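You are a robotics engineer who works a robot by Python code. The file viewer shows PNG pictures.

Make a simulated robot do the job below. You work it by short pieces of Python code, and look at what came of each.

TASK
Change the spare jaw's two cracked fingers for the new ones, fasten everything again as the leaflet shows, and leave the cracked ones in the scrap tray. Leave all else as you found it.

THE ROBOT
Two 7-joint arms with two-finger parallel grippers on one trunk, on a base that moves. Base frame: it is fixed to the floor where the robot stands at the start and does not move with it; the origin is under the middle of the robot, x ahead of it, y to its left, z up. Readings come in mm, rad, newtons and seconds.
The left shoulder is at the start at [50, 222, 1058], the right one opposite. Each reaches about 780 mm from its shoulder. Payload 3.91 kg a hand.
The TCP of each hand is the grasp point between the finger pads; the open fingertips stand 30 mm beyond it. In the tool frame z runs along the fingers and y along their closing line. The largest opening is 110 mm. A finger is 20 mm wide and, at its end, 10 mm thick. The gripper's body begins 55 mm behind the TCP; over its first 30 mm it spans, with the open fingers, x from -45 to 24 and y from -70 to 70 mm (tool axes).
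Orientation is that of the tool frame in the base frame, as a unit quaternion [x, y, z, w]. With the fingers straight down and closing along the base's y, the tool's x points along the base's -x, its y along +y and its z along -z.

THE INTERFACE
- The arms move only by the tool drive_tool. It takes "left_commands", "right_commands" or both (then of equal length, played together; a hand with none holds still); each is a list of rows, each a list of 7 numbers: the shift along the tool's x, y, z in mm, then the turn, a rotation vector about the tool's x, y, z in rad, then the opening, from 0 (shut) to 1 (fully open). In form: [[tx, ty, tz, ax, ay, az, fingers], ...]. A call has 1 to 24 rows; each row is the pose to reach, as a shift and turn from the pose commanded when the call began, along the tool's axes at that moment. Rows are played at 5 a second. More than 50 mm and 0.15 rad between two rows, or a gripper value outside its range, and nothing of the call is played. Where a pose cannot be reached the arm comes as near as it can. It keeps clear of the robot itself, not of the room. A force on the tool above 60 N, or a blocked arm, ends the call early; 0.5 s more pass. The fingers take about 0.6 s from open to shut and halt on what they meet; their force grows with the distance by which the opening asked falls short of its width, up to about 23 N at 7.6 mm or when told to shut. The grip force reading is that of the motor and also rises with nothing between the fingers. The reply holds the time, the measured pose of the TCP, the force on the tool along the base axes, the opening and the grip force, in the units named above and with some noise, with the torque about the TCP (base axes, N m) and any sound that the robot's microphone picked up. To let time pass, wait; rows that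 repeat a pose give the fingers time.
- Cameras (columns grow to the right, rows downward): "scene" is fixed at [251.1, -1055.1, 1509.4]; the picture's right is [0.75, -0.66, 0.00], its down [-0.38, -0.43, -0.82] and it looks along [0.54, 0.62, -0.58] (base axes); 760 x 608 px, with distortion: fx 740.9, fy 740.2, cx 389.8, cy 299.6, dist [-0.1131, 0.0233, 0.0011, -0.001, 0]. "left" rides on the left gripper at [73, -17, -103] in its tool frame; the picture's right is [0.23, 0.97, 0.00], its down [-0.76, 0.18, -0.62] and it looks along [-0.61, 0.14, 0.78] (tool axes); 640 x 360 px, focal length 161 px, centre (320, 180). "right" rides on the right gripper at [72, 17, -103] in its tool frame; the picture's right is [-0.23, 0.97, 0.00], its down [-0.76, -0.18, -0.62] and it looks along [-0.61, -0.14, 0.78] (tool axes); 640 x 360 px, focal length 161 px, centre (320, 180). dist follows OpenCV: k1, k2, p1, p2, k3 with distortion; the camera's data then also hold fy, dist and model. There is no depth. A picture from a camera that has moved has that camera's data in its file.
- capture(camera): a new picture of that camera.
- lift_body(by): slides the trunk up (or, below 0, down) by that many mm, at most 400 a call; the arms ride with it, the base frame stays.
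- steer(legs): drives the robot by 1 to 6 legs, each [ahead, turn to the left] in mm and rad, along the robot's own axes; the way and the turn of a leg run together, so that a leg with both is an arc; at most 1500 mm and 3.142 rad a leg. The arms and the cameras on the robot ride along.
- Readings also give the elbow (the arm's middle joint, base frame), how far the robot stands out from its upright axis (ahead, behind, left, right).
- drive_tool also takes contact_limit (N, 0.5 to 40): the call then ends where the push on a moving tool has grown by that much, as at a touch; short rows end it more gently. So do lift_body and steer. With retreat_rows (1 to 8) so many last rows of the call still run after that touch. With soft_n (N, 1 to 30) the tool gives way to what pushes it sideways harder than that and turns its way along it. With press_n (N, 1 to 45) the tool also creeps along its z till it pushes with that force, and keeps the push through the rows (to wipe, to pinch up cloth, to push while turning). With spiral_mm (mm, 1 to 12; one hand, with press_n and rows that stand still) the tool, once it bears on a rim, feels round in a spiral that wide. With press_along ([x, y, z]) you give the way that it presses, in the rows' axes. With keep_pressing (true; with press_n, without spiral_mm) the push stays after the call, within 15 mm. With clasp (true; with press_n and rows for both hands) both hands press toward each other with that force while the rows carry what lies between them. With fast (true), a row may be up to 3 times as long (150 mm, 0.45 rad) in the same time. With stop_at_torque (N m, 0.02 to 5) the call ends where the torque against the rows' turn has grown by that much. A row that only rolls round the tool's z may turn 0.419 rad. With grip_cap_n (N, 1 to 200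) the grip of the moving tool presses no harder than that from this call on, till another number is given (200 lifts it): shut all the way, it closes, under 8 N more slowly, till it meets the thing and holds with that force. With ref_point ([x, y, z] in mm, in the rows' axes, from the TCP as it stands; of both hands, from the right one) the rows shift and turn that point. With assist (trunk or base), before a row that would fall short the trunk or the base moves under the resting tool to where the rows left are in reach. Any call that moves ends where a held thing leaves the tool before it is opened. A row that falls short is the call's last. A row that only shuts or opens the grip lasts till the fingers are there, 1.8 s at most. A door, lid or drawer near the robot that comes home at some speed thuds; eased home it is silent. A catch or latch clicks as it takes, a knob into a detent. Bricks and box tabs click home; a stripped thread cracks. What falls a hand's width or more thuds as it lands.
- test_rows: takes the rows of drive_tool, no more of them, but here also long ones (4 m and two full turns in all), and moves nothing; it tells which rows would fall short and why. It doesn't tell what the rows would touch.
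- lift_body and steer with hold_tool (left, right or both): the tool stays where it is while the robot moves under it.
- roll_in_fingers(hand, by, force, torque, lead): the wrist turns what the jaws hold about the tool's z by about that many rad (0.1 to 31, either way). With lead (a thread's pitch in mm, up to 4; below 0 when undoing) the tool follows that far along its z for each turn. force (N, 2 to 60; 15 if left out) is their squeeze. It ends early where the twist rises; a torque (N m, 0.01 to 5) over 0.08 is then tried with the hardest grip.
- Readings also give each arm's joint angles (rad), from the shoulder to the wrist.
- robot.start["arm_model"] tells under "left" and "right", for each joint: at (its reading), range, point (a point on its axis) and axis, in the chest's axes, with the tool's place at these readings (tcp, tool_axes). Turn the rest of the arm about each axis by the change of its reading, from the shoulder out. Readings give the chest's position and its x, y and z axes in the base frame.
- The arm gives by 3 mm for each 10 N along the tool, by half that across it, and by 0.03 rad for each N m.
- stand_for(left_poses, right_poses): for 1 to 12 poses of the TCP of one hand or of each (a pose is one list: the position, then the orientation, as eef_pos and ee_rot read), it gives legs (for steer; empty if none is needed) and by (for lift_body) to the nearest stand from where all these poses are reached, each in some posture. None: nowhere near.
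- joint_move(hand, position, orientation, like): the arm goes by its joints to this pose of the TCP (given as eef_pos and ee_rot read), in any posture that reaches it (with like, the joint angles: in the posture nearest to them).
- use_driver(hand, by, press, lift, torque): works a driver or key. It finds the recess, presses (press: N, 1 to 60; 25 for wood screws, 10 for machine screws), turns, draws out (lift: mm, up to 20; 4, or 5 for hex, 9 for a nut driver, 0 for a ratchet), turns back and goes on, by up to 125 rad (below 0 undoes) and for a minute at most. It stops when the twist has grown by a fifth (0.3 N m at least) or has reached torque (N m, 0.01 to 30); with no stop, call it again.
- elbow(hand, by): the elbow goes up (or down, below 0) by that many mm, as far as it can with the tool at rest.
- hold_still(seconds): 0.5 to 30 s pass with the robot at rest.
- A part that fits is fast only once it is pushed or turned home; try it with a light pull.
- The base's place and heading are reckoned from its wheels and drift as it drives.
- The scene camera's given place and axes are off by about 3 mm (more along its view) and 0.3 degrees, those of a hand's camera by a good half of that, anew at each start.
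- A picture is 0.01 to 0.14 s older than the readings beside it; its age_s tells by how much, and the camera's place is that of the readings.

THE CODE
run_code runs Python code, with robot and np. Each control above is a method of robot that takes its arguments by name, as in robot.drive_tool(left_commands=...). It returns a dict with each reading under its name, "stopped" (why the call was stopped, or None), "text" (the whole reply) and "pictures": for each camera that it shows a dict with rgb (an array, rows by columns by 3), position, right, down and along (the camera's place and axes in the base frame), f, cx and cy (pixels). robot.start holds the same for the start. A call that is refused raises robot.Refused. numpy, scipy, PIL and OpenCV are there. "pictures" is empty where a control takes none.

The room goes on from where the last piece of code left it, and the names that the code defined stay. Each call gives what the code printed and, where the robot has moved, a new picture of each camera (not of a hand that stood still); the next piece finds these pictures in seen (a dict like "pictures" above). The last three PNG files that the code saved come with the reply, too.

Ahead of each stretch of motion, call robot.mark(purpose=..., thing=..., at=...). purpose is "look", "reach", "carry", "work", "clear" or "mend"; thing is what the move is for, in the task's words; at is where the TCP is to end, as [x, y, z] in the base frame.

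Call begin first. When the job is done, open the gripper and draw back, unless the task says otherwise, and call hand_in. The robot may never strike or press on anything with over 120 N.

Request:
begin()

```text
The code runs in /workdir/runs/start0.
time: 0.0
left_eef_pos: [380.2, 335.4, 1009.9]
left_ee_rot: [-0.001, 1.0, 0.0, 0.0]
left_force: [0.0, -0.7, 0.4]
left_ft_torque: [0.02, 0.02, -0.04]
left_width: 110.0
left_gripper_force: 0.1
left_joint angles: [-0.475, 2.046, 0.705, 1.883, -1.119, 1.602, -2.55]
left_elbow: [134.6, 481.1, 1180.9]
right_eef_pos: [274.3, -329.2, 1041.7]
right_ee_rot: [0.0, 1.0, 0.0, 0.0]
right_force: [0.3, -0.4, 0.6]
right_ft_torque: [0.01, -0.02, 0.0]
right_width: 110.3
right_gripper_force: 0.0
right_joint angles: [-0.021, 1.81, 0.592, 2.196, -1.023, 1.862, -2.36]
right_elbow: [67.8, -510.6, 1140.6]
trunk travel left (down, up): [-300.0, 182.0]
robot x, y, heading: [-1.3, -0.0, -0.003]
stands out: [427.0, 293.0, 553.0, 578.0]
chest position: [-0.6, 0.2, 1058.6]
chest axes: [[1.0, 0.0, 0.0], [0.0, 1.0, 0.0], [0.0, 0.0, 1.0]]
at 0 s; pictures: scene, right, left
```

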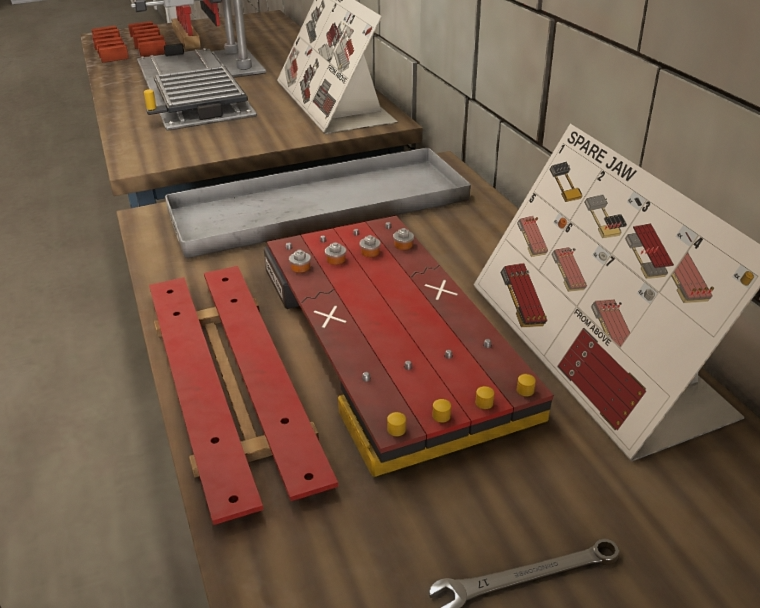

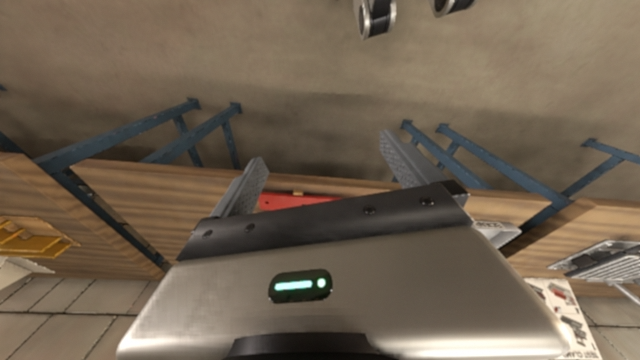

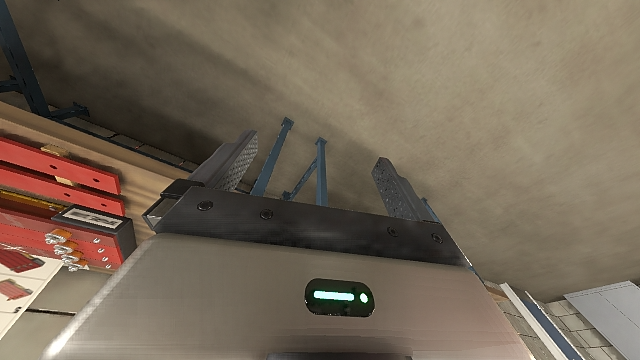

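```python
import numpy as np, cv2
from PIL import Image
st=robot.start
print(st.keys())
for k,v in st['pictures'].items():
    print(k,{a:(b if a!='rgb' else b.shape) for a,b in v.items()})
print(st['arm_model'])
def crop(img,box,s,name):
    x0,y0,x1,y1=box
    Image.fromarray(img[y0:y1,x0:x1]).resize((int((x1-x0)*s),int((y1-y0)*s)),Image.BICUBIC).save(name)
imgs=[robot.capture(camera='scene')['pictures']['scene']['rgb'].astype(float) for i in range(8)]
S0=np.mean(imgs,0).round().astype(np.uint8)
crop(S0,(470,115,760,465),4,'a.png')
crop(S0,(250,190,570,490),4,'b.png')
crop(S0,(130,130,480,540),3,'c.png')
```

```text
dict_keys(['stopped', 'text', 'time', 'left_eef_pos', 'left_ee_rot', 'left_force', 'left_ft_torque', 'left_width', 'left_gripper_force', 'left_joint angles', 'left_elbow', 'right_eef_pos', 'right_ee_rot', 'right_force', 'right_ft_torque', 'right_width', 'right_gripper_force', 'right_joint angles', 'right_elbow', 'trunk travel left (down, up)', 'robot x, y, heading', 'stands out', 'chest position', 'chest axes', 'pictures', 'arm_model'])
scene {'position': array([  251.1, -1055.1,  1509.4]), 'right': array([ 0.753, -0.658,  0.   ]), 'down': array([-0.379 , -0.4337, -0.8175]), 'along': array([ 0.5379,  0.6155, -0.576 ]), 'f': 740.9, 'cx': 389.8, 'cy': 299.6, 'fy': 740.2, 'dist': array([-0.1131,  0.0233,  0.0011, -0.001 ,  0.    ]), 'model': 'radial', 'age_s': 0.026, 'rgb': (608, 760, 3)}
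right {'position': array([ 201.9, -310.7, 1145.6]), 'right': array([0.2275, 0.9738, 0.    ]), 'down': array([ 0.7618, -0.178 ,  0.6229]), 'along': array([ 0.6065, -0.1416, -0.7823]), 'f': 161.2, 'cx': 320.0, 'cy': 180.0, 'age_s': 0.036, 'rgb': (360, 640, 3)}
left {'position': array([ 308.7,  318.7, 1113.5]), 'right': array([-2.291e-01,  9.734e-01,  6.000e-04]), 'down': array([0.7621, 0.179 , 0.6222]), 'along': array([ 0.6056,  0.143 , -0.7828]), 'f': 161.2, 'cx': 320.0, 'cy': 180.0, 'age_s': 0.031, 'rgb': (360, 640, 3)}
{'left': {'at': [-0.47543, 2.0457, 0.70529, 1.88373, -1.11823, 1.60151, -2.55062], 'range': [[-1.15192, 2.96706], [-0.40143, 2.56563], [-2.56563, 2.56563], [0.03491, 2.51327], [-2.86234, 2.86234], [-2.00713, 2.00713], [-3.00197, 3.00197]], 'point': [[50.0, 157.8, 0.0], [50.0, 222.2, 0.0], [68.7, 301.6, 36.3], [131.1, 481.0, 124.3], [217.4, 444.8, 135.9], [380.1, 336.0, 141.9], [380.2, 336.0, 86.9]], 'axis': [[0.0, -1.0, 0.0], [0.8891, 0.0, -0.4577], [-0.2093, -0.8893, -0.4066], [0.2665, 0.3482, -0.8988], [-0.8307, 0.5559, -0.0309], [0.5561, 0.8311, 0.0003], [-0.0004, -0.0002, 1.0]], 'slides': [False, False, False, False, False, False, False], 'tcp': [380.2, 336.0, -48.1], 'tool_axes': [[-1.0, -0.0012, -0.0004], [-0.0012, 1.0, 0.0002], [0.0004, 0.0002, -1.0]]}, 'right': {'at': [-0.02025, 1.81078, 0.59114, 2.19597, -1.02294, 1.86139, -2.35916], 'range': [[-1.15192, 2.96706], [-0.40143, 2.56563], [-2.56563, 2.56563], [0.03491, 2.51327], [-2.86234, 2.86234], [-2.00713, 2.00713], [-3.00197, 3.00197]], 'point': [[50.0, -157.8, 0.0], [50.0, -222.2, 0.0], [50.4, -309.0, 21.2], [68.3, -508.7, 81.2], [140.8, -460.6, 117.6], [273.8, -328.2, 173.6], [273.8, -328.2, 118.6]], 'axis': [[0.0, -1.0, 0.0], [-0.9998, 0.0, 0.0202], [0.0048, -0.9713, 0.2376], [-0.5409, 0.1973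, 0.8176], [0.6792, 0.6759, 0.2861], [-0.7053, 0.7089, -0.0006], [0.0001, -0.0007, -1.0]], 'slides': [False, False, False, False, False, False, False], 'tcp': [273.8, -328.3, -16.4], 'tool_axes': [[-1.0, -0.0004, -0.0001], [-0.0004, 1.0, -0.0007], [0.0001, -0.0007, -1.0]]}}
at 0 s; pictures: a.png, b.png, c.png
```

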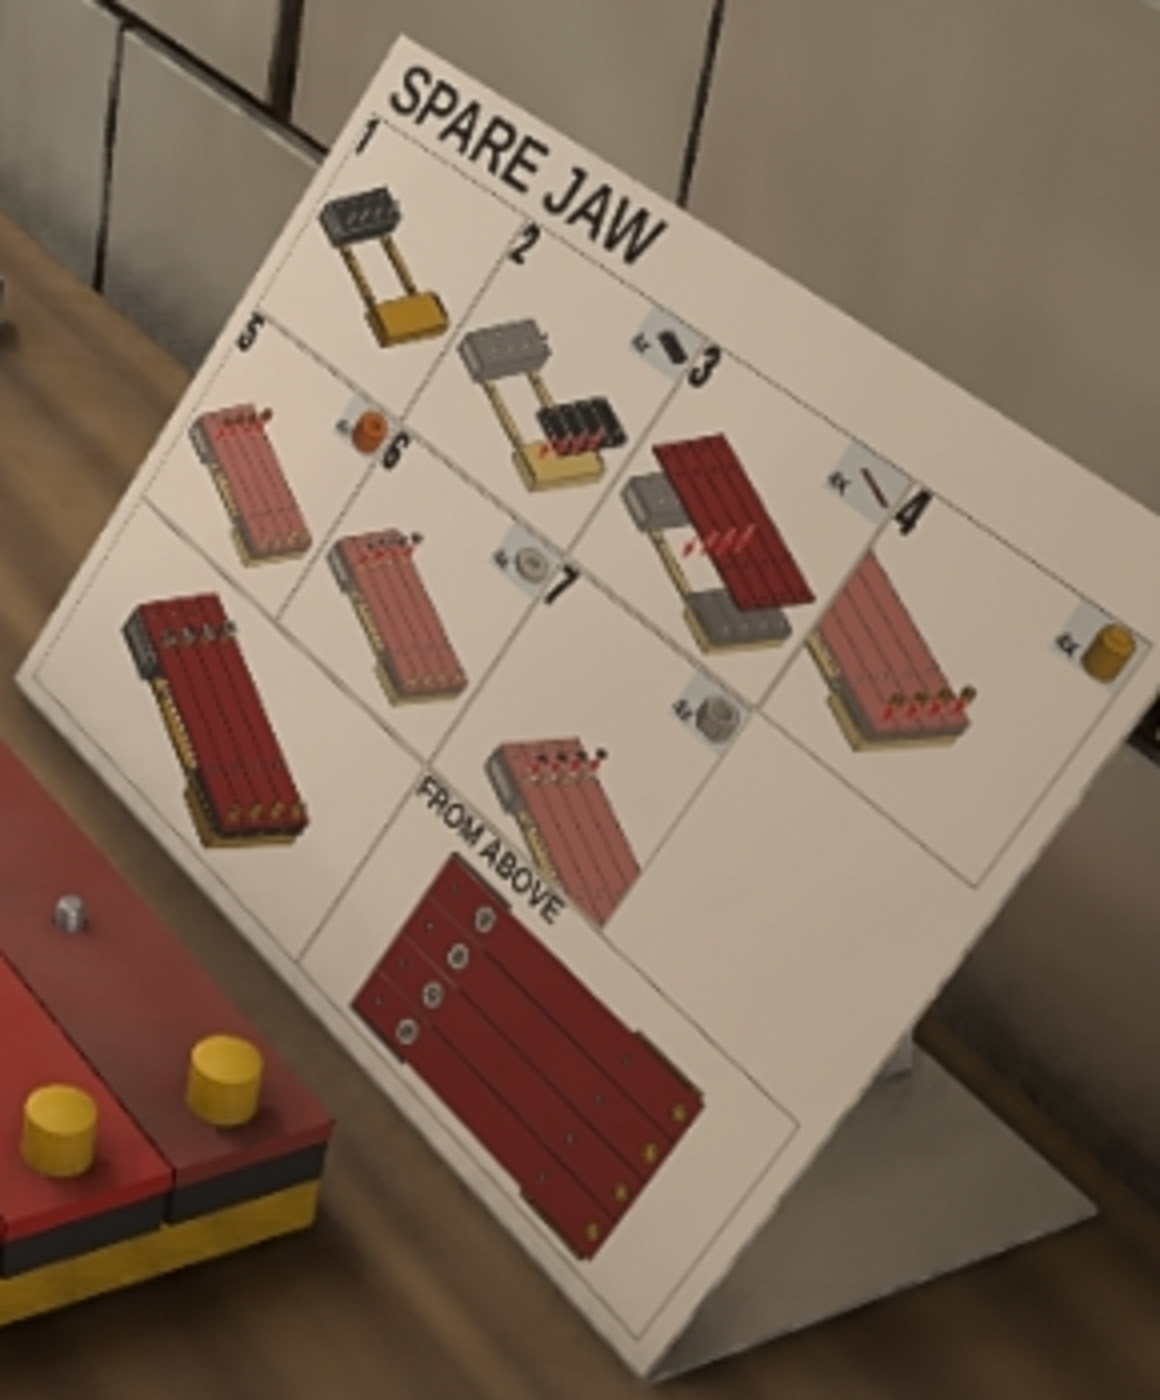

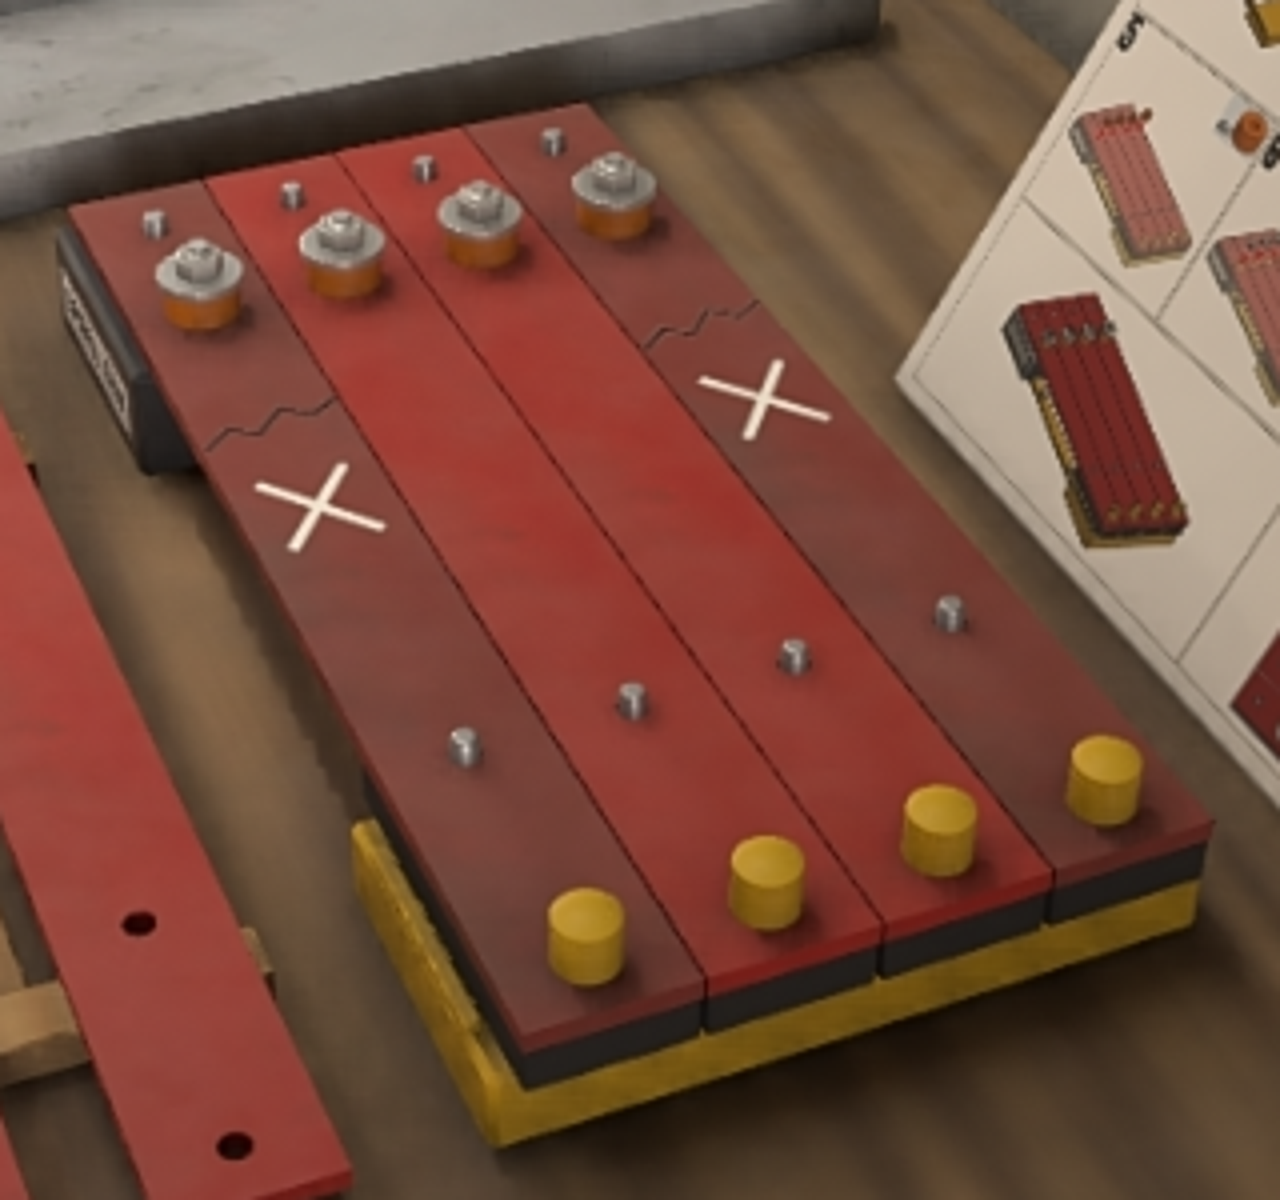

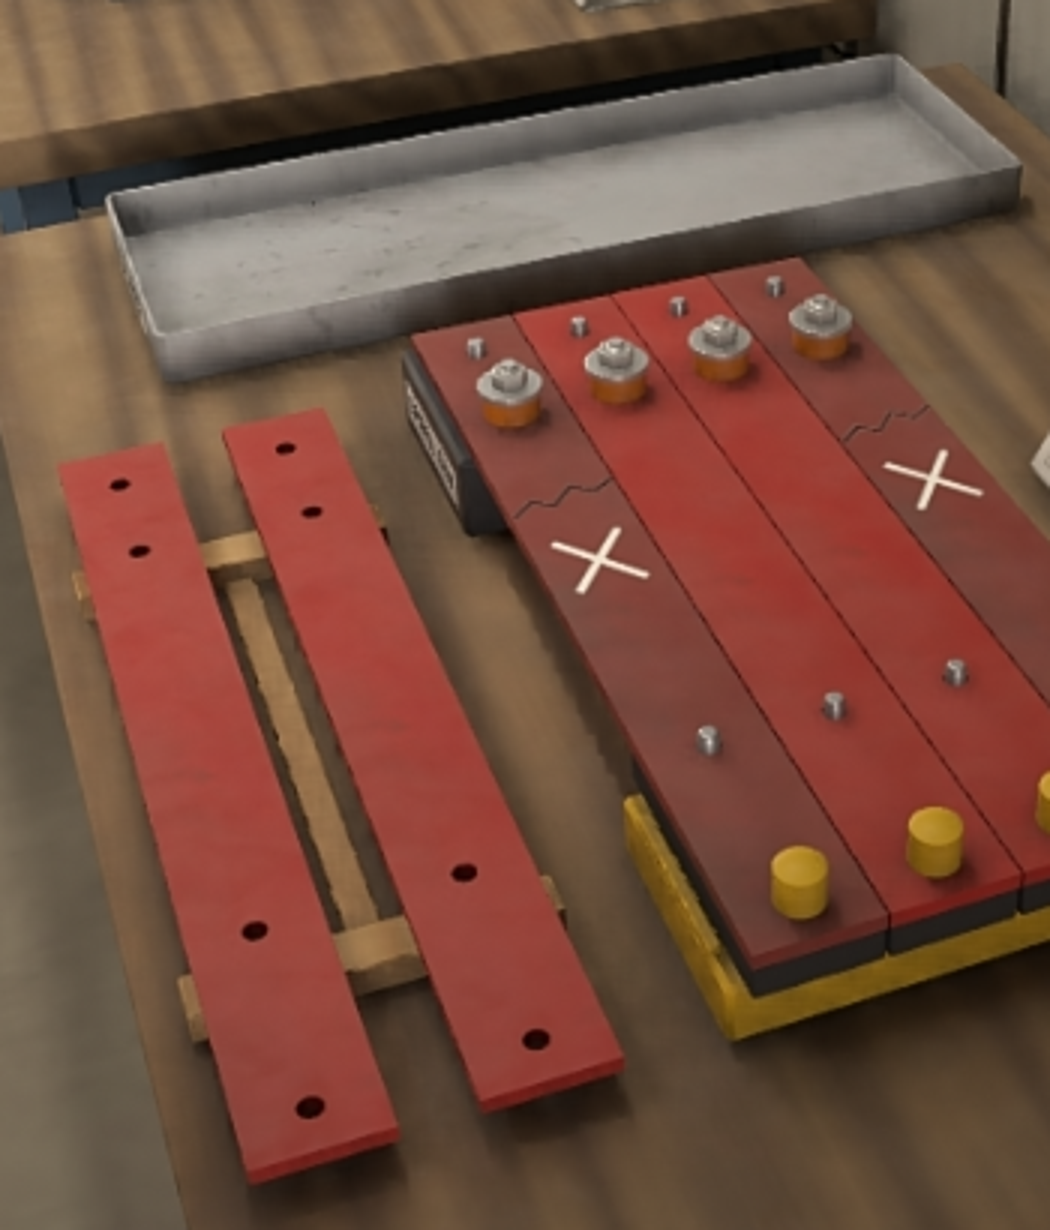

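```python
def avg(cam,n=8):
    ps=[robot.capture(camera=cam)['pictures'][cam] for i in range(n)]
    p=dict(ps[-1]); p['rgb']=np.mean([q['rgb'].astype(float) for q in ps],0).round().astype(np.uint8)
    for k in ['position','right','down','along']:
        p[k]=np.mean([q[k] for q in ps],0)
    return p
PS0=avg('scene',24); PL0=avg('left'); PR0=avg('right')
src=np.float32([[570.5,123.5],[790,252],[632.5,460],[474,285]])
dst=np.float32([[0,0],[1500,0],[1500,1100],[0,1100]])
# far corner estimated from the printed frame instead
src=np.float32([[470+378/4,115+115/4],[470+1152/4,115+642/4],[470+638/4,115+1338/4],[470+33/4,115+678/4]])
dst=np.float32([[30,100],[1530,100],[1530,1150],[30,1150]])
H=cv2.getPerspectiveTransform(src,dst)
Image.fromarray(cv2.warpPerspective(PS0['rgb'],H,(1560,1180),flags=cv2.INTER_CUBIC)).save('a.png')
crop(PL0['rgb'],(0,100,200,340),5,'b.png')
crop(PS0['rgb'],(270,215,430,290),9,'c.png')
```

```text
at 0 s; pictures: a.png, b.png, c.png
```

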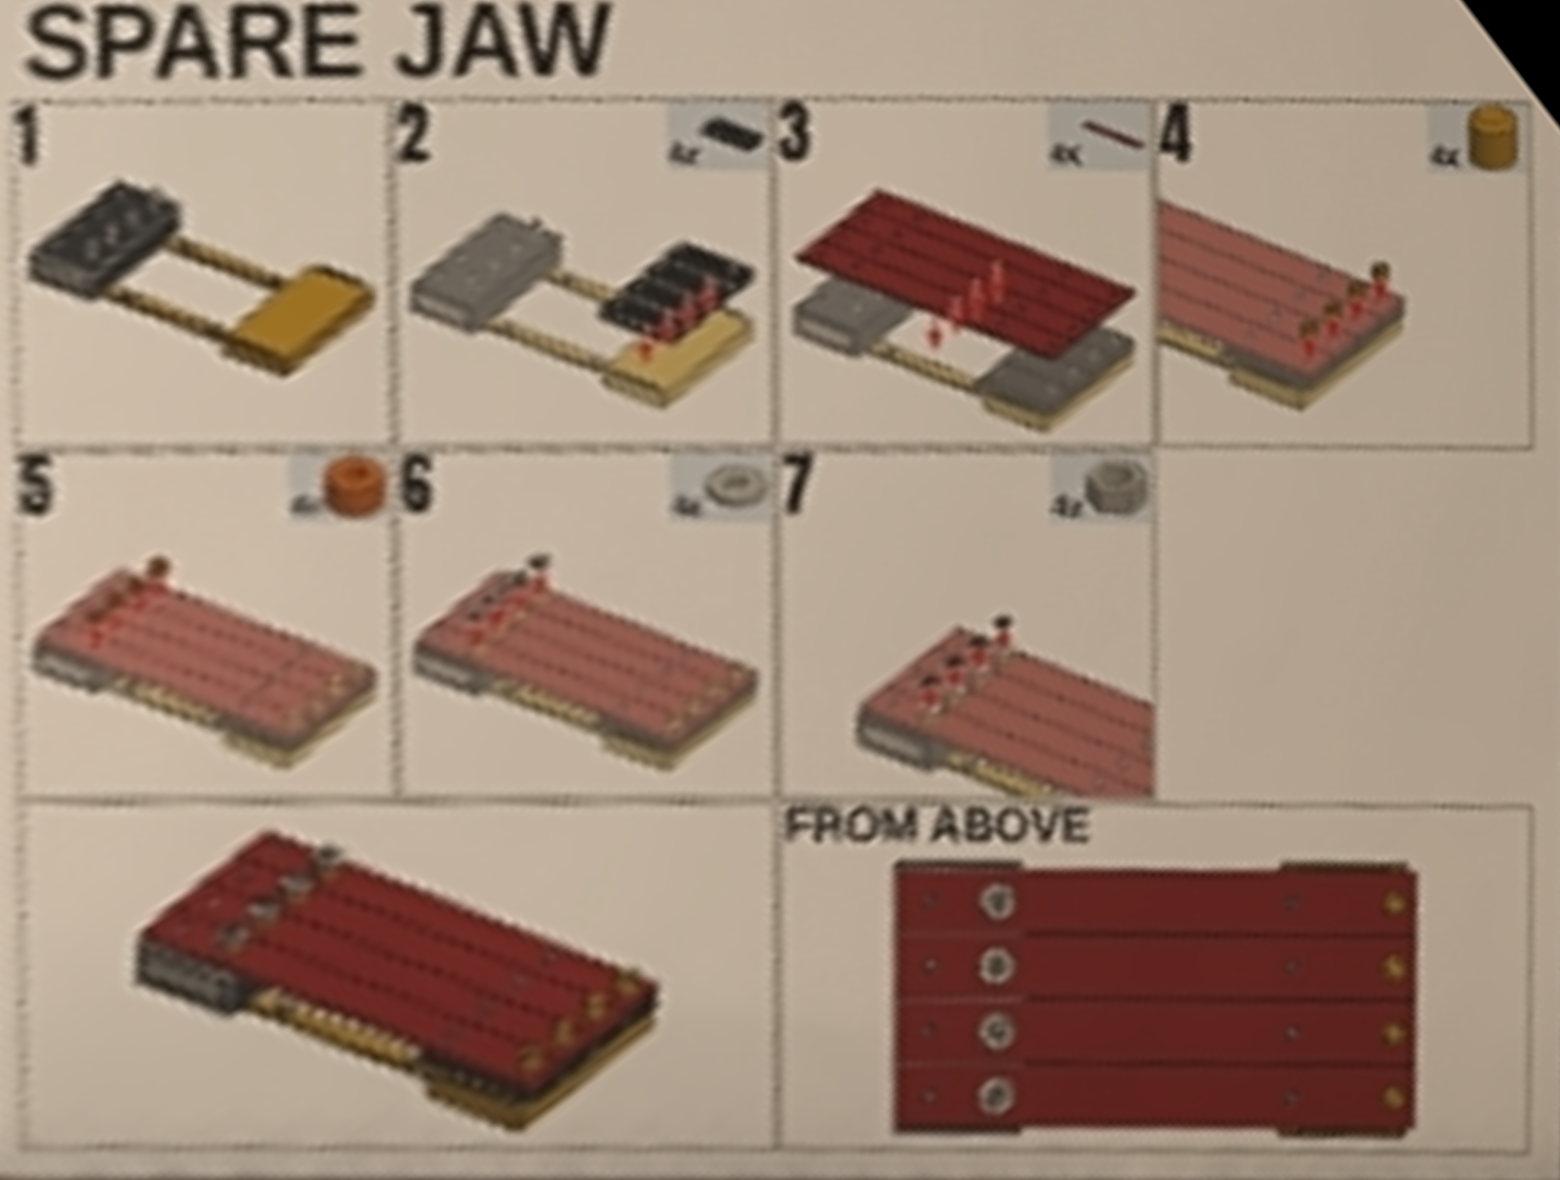

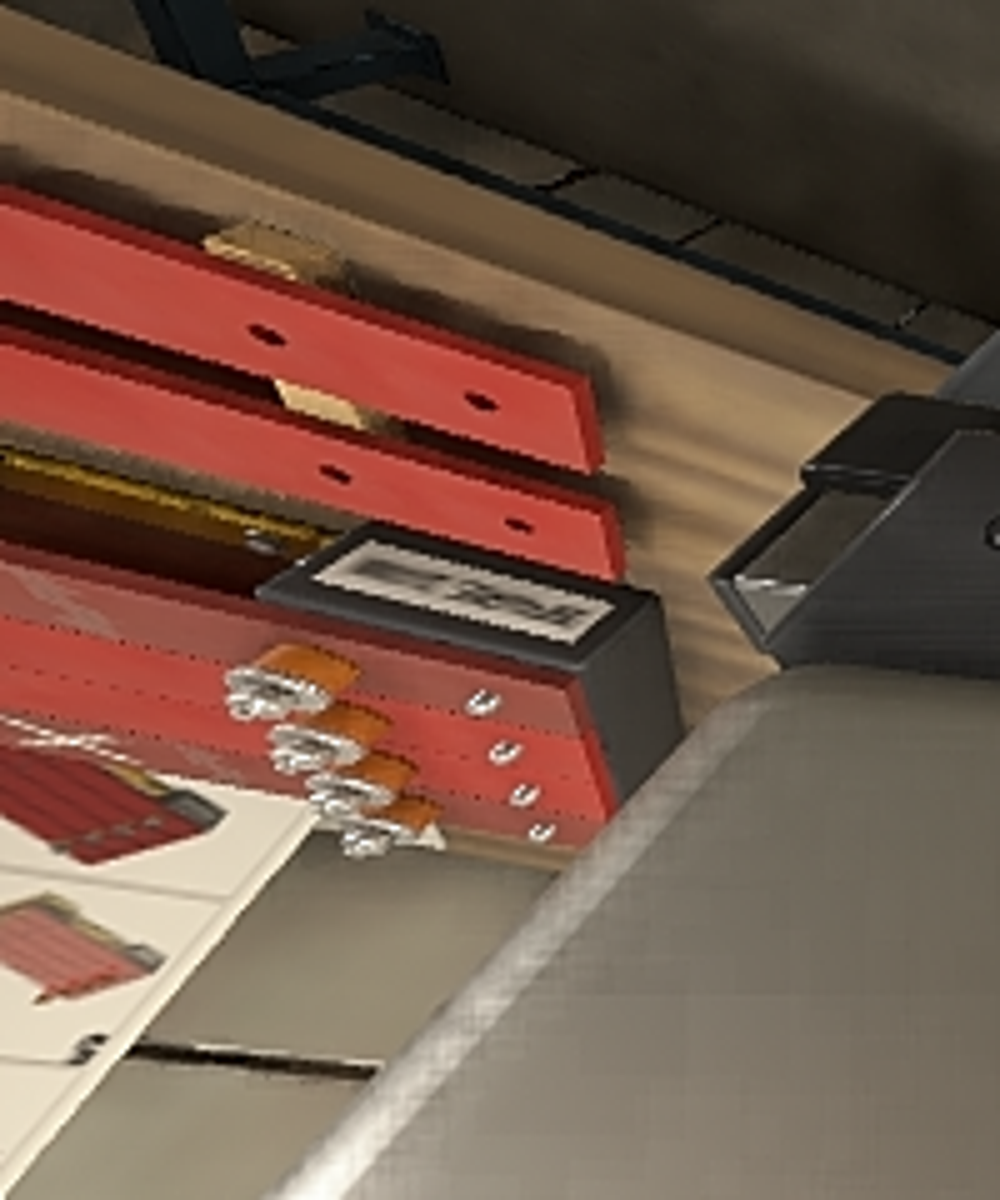

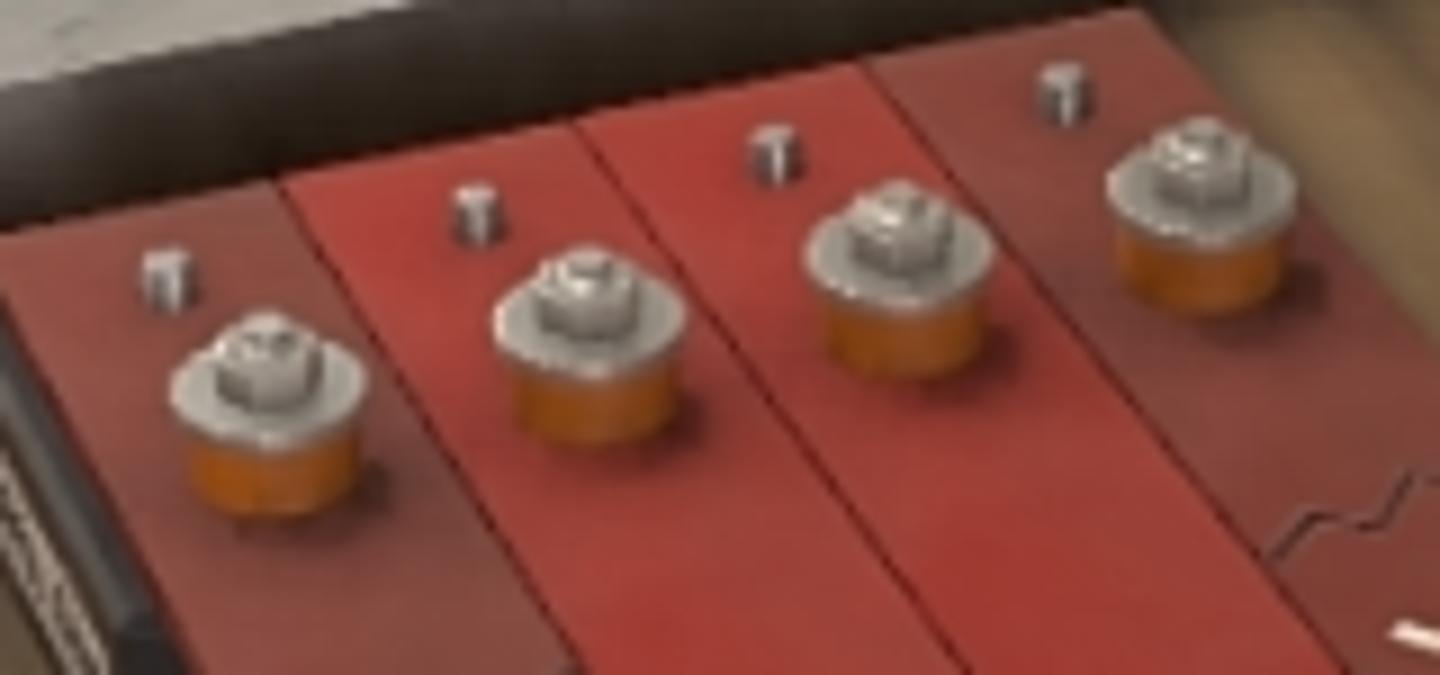

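```python
from scipy.spatial.transform import Rotation as Rot
from scipy.optimize import least_squares
np.set_printoptions(precision=2,suppress=True,linewidth=160)
def camR(p):
    M=np.stack([p['right'],p['down'],p['along']],1)
    u,s,vt=np.linalg.svd(M); return u@vt
def Kof(p): return np.array([[p['f'],0,p['cx']],[0,p.get('fy',p['f']),p['cy']],[0,0,1.]])
# pixel coords: continuous, (0,0)= top-left corner of the picture (crop coords / scale)
OFF=0.0
def ray(p,uv):
    uv=np.array(uv,float)-OFF
    d=p.get('dist',None)
    if d is not None:
        n=cv2.undistortPointsIter(uv.reshape(1,1,2),Kof(p),np.array(d,float),None,None,(3,100,1e-10)).ravel()
    else: n=(uv-[p['cx'],p['cy']])/p['f']
    v=camR(p)@np.array([n[0],n[1],1.]); return np.array(p['position'],float),v/np.linalg.norm(v)
def proj(p,X):
    X=np.atleast_2d(np.array(X,float)); c=(X-p['position'])@camR(p)
    d=p.get('dist',None)
    uv=cv2.projectPoints(c,np.zeros(3),np.zeros(3),Kof(p),None if d is None else np.array(d,float))[0].reshape(-1,2)+OFF
    return uv if len(uv)>1 else uv[0]
def onz(p,uv,z):
    o,v=ray(p,uv); return o+v*(z-o[2])/v[2]
def tri(obs):
    A=np.zeros((3,3));b=np.zeros(3);rs=[ray(p,uv) for p,uv in obs]
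    for o,v in rs:
        M=np.eye(3)-np.outer(v,v);A+=M;b+=M@o
    X=np.linalg.solve(A,b)
    return X,[round(float(np.linalg.norm(np.cross(X-o,v))),1) for o,v in rs]
c3=lambda x,y:(130+x/3,130+y/3)
l5=lambda x,y:(x/5,100+y/5)
b4=lambda x,y:(250+x/4,190+y/4)
c9=lambda x,y:(270+x/9,215+y/9)
for n,a,b in [('N1 h1',c3(120,485),l5(480,401)),('N1 h2',c3(139,551),l5(266,335)),('N2 h1',c3(285,448),l5(518,524)),('N2 h2',c3(311,512),l5(335,474)),
  ('pin1top',c9(167,258),l5(476,708)),('pin2',c9(476,194),l5(498,757)),('pin3',c9(774,135),l5(518,800)),('pin4',c9(1063,72),l5(535,836)),
  ('stud1',c9(266,325),l5(243,708)),('corner',b4(68,208),l5(570,686))]:
    print(n,*tri([(PS0,a),(PL0,b)]))
```

```text
N1 h1 [623.98 -95.33 844.64] [1.6, 1.6]
N1 h2 [ 603.26 -156.75  845.1 ] [1.8, 1.8]
N2 h1 [ 708.8  -123.63  844.94] [1.2, 1.2]
N2 h2 [ 688.27 -184.97  844.99] [1.7, 1.7]
pin1top [ 814.26 -158.19  885.85] [0.7, 0.7]
pin2 [ 870.35 -177.24  885.84] [0.5, 0.5]
pin3 [ 926.29 -195.88  885.6 ] [0.8, 0.8]
pin4 [ 981.76 -214.61  885.67] [0.0, 0.0]
stud1 [ 793.49 -220.63  907.4 ] [0.3, 0.3]
corner [ 798.45 -116.58  876.81] [0.8, 0.8]
at 0 s; pictures: none, as the robot has not moved
```

```python
def show(n,uv,z): 
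    X=onz(PS0,uv,z); d=X[:2]-O; print(f'{n:14s}',X, ' uv:',np.array([d@U,d@V])); return X
O=np.array([814.3,-158.2]); 
a=onz(PS0,c3(120,485),845);b=onz(PS0,c3(310,1107),845); U=(b-a)[:2];U/=np.linalg.norm(U);V=np.array([-U[1],U[0]]);print(U,V,np.degrees(np.arctan2(U[1],U[0])))
for n,uv in [('N1h1',(120,485)),('N1h2',(139,551)),('N1h3',(255,930)),('N1h4',(310,1107)),('N2h1',(285,448)),('N2h2',(311,512)),('N2h3',(464,873)),('N2h4',(536,1040)),
   ('N1c',(59,465)),('N1c',(163,442)),('N1c',(398,1128)),('N1c',(250,1172)),('N2c',(222,430)),('N2c',(324,407)),('N2c',(624,1057)),('N2c',(482,1099))]: show(n,c3(*uv),845)
for n,uv in [('Jc',(68,208)),('Jc',(585,102)),('Jc',(1215,820)),('Jc',(522,1035)),('J12',(703,982)),('J23',(882,923)),('J34',(1052,869)),('p3 1 base',(465,760)),('p3 4 base',(951,625)),('cap1 base',(587,961)),('cap4 base',(1103,805))]: show(n,b4(*uv),877)
for n,uv in [('p3 1 top',(464,735)),('p3 4 top',(950,602))]: show(n,b4(*uv),886)
for z in (897,900,903):
  for n,uv in [('cap1 top',(586,909)),('cap4 top',(1107,757))]: show(n,b4(*uv),z)
for z in (820,):
  for n,uv in [('table c',(116,211)),('table e',(206,606)),('table c',(450,152)),('tray b',c3(170,381)),('tray b',c3(1020,205)),('yellow b',b4(500,1147)),('block b',b4(147,475)),('leaf',(632.5,460)),('leaf',(474,286)),('leaf foot',(744,417)),('span ring',(605,551)),('span open',(445,594))]: show(n,uv,z)
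for n,uv in [('tray t',c3(107,195)),('tray t',c3(897,55)),('tray t',c3(1021,165)),('tray t',c3(160,338))]: show(n,uv,850)
print(tri([(PS0,b4(147,475)),(PL0,l5(372,522))]))
crop(PR0['rgb'],(0,130,640,360),2.5,'a.png')
crop(PS0['rgb'],(410,520,640,608),6,'b.png')
```

```text
[-0.32 -0.95] [ 0.95 -0.32] -108.55301385961675
N1h1           [622.06 -97.52 845.  ]  uv: [   3.64 -201.55]
N1h2           [ 601.36 -158.33  845.  ]  uv: [  67.88 -201.84]
N1h3           [ 510.62 -429.92  845.  ]  uv: [ 354.22 -201.44]
N1h4           [ 478.75 -524.52  845.  ]  uv: [ 454.04 -201.55]
N2h1           [ 707.31 -125.18  845.  ]  uv: [   2.73 -111.93]
N2h2           [ 686.26 -186.83  845.  ]  uv: [  67.88 -112.27]
N2h3           [ 595.31 -458.73  845.  ]  uv: [ 354.59 -111.99]
N2h4           [ 563.71 -553.39  845.  ]  uv: [ 454.39 -111.83]
N1c            [605.82 -57.88 845.  ]  uv: [ -28.77 -229.57]
N1c            [659.7  -75.35 845.  ]  uv: [ -29.35 -172.93]
N1c            [ 498.69 -554.65  845.  ]  uv: [ 476.27 -173.07]
N1c            [ 445.47 -536.4   845.  ]  uv: [ 475.9  -229.33]
N2c            [690.29 -86.33 845.  ]  uv: [ -28.68 -140.43]
N2c            [ 745.32 -103.52  845.  ]  uv: [-29.89 -82.79]
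N2c            [ 584.35 -582.62  845.  ]  uv: [475.53 -82.95]
N2c            [ 530.73 -563.77  845.  ]  uv: [ 474.71 -139.79]
Jc             [ 797.28 -117.98  877.  ]  uv: [-32.72 -28.93]
Jc             [1020.6  -191.92  877.  ]  uv: [-33.67 206.31]
Jc             [ 859.94 -672.67  877.  ]  uv: [473.21 206.96]
Jc             [ 636.49 -597.81  877.  ]  uv: [473.34 -28.7 ]
J12            [ 690.44 -616.83  877.  ]  uv: [474.21  28.5 ]
J23            [ 747.92 -634.63  877.  ]  uv: [472.79  88.66]
J34            [ 804.36 -653.12  877.  ]  uv: [472.36 148.05]
p3 1 base      [ 700.77 -494.56  877.  ]  uv: [355.    -0.61]
p3 4 base      [ 869.57 -550.36  877.  ]  uv: [354.19 177.18]
cap1 base      [ 670.47 -587.8   877.  ]  uv: [453.04   0.34]
cap4 base      [ 838.71 -644.44  877.  ]  uv: [453.2  177.85]
p3 1 top       [ 701.83 -493.03  886.  ]  uv: [353.22  -0.08]
p3 4 top       [ 869.72 -548.82  886.  ]  uv: [352.68 176.83]
cap1 top       [ 671.13 -586.44  897.  ]  uv: [451.54   0.52]
cap4 top       [ 838.17 -643.68  897.  ]  uv: [452.66 177.1 ]
cap1 top       [ 669.07 -588.73  900.  ]  uv: [454.37  -0.7 ]
cap4 top       [ 835.29 -645.7   900.  ]  uv: [455.48 175.02]
cap1 top       [ 667.01 -591.03  903.  ]  uv: [457.2   -1.92]
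cap4 top       [ 832.42 -647.71  903.  ]  uv: [458.31 172.93]
table c        [687.11 269.99 820.  ]  uv: [-365.47 -256.82]
table e        [ 389.89 -607.74  820.  ]  uv: [ 561.21 -259.32]
table c        [1381.54   30.52  820.  ]  uv: [-359.4   477.71]
tray b         [710.03  18.08 820.  ]  uv: [-133.94 -154.94]
tray b         [1250.01 -157.65  820.  ]  uv: [-139.15  412.89]
yellow b       [ 636.15 -587.32  820.  ]  uv: [463.5  -32.35]
block b        [ 754.91 -229.52  820.  ]  uv: [ 86.51 -33.62]
leaf           [ 894.4  -781.22  820.  ]  uv: [565.15 274.17]
leaf           [1026.17 -380.84  820.  ]  uv: [143.65 271.7 ]
leaf foot      [1074.51 -840.79  820.  ]  uv: [564.32 463.87]
span ring      [ 756.41 -839.17  820.  ]  uv: [664.  161.8]
span open      [ 586.94 -758.63  820.  ]  uv: [641.57 -24.5 ]
tray t         [770.72 208.06 850.  ]  uv: [-333.36 -157.85]
tray t         [1311.33   27.33  850.  ]  uv: [-334.04  412.16]
tray t         [1248.91 -157.18  850.  ]  uv: [-139.25  411.7 ]
tray t         [708.76  18.35 850.  ]  uv: [-133.8  -156.23]
(array([ 755.09, -231.26,  823.33]), [2.2, 2.2])
at 0 s; pictures: a.png, b.png
```

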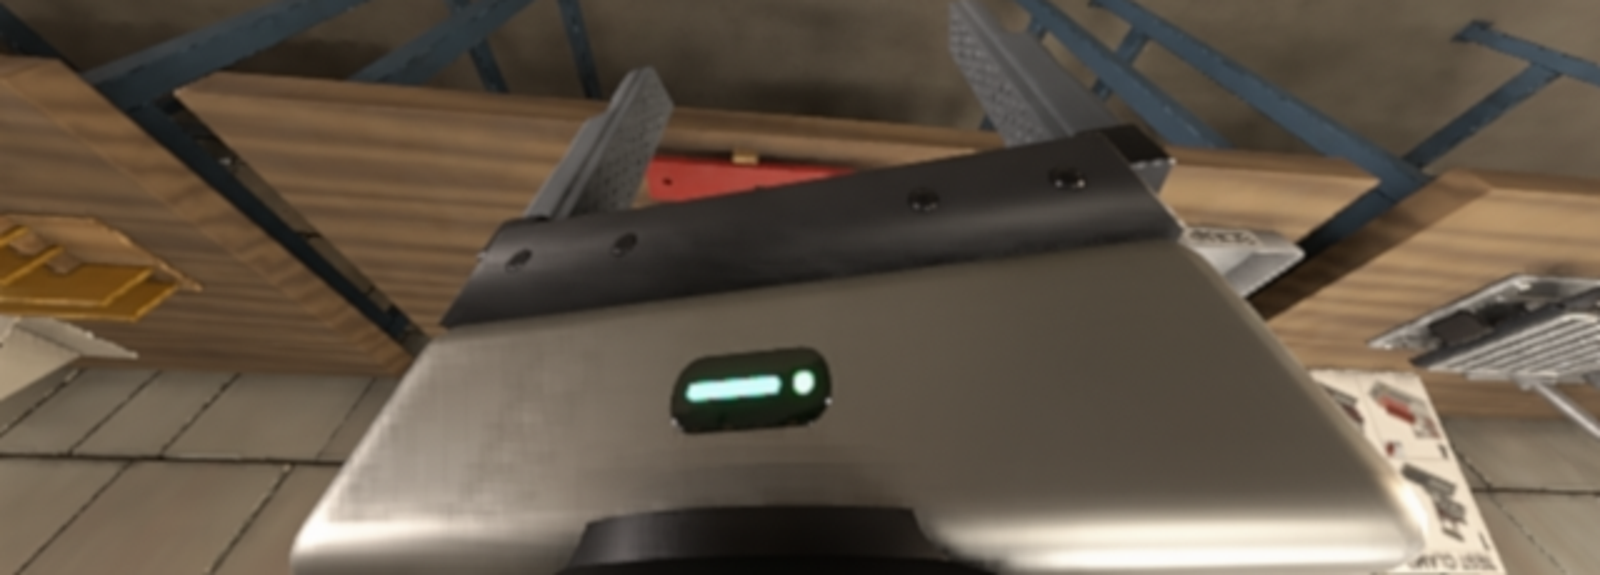

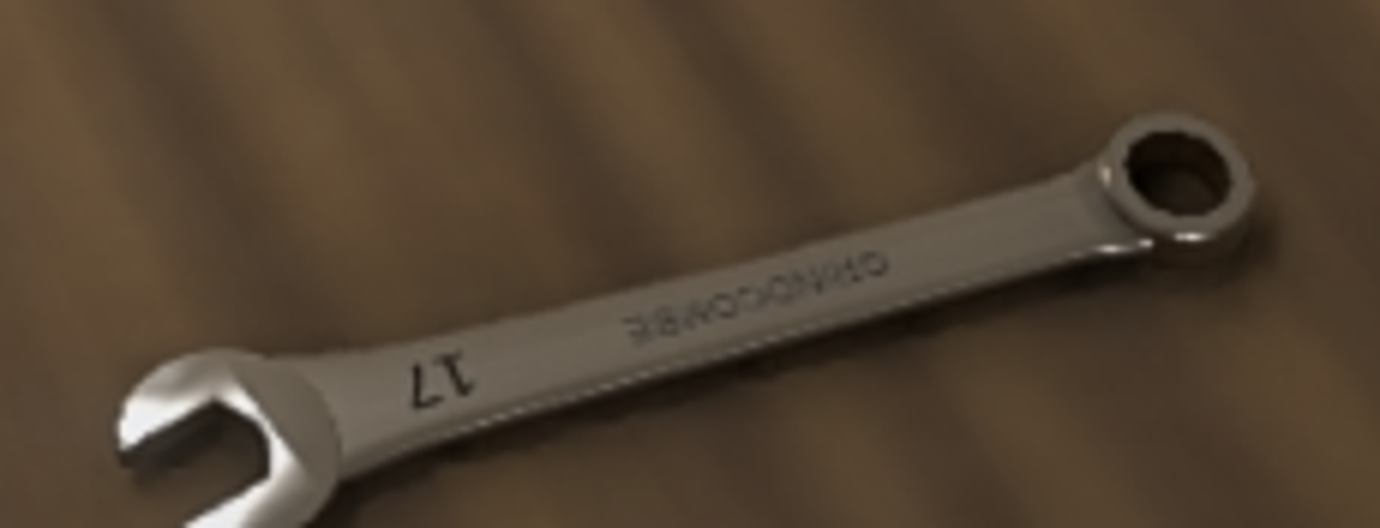

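```python
crop(PR0['rgb'],(300,0,540,80),6,'a.png')
crop(PL0['rgb'],(0,0,640,360),2.4,'b.png')
RW=np.array([[U[0],V[0],0],[U[1],V[1],0],[0,0,1.]]); OW=np.array([O[0],O[1],0.])
def W2B(p): return OW+RW@np.array(p,float)
def B2W(p): return RW.T@(np.array(p,float)-OW)
def Rdown(yaw=0.):
    # tool straight down; yaw 0: camera on the robot's side (tool x = -v), closing along u
    R0=np.array([[0,-1,0],[-1,0,0],[0,0,-1.]])
    return Rot.from_rotvec([0,0,yaw]).as_matrix()@R0
def pose(p,R): return list(W2B(p))+list(Rot.from_matrix(RW@R).as_quat())
print(pose([0,0,900],Rdown()))
L=[pose([65,177,930],Rdown()),pose([65,0,930],Rdown())]
Rr=[pose([453,177,920],Rdown()),pose([453,0,920],Rdown())]
for a,b in [(L,Rr),(L,None),(None,Rr),([pose([65,350,930],Rdown())],None)]:
    kw={}
    if a: kw['left_poses']=a
    if b: kw['right_poses']=b
    r=robot.stand_for(**kw); print(r['text'])
```

```text
[np.float64(814.3), np.float64(-158.2), np.float64(900.0), np.float64(0.161199165672919), np.float64(0.9869218960922665), np.float64(0.0), np.float64(0.0)]
legs: [[0.0, -0.541], [437.3, 0.0], [0.0, 0.279]]
by: 0.0
legs: [[0.0, -0.644], [375.0, 0.0], [0.0, -0.403]]
by: 0.0
legs: [[0.0, -0.785], [424.3, 0.0], [0.0, 1.047]]
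by: 0.0
legs: None
by: None
at 0 s; pictures: scene, a.png, b.png
```

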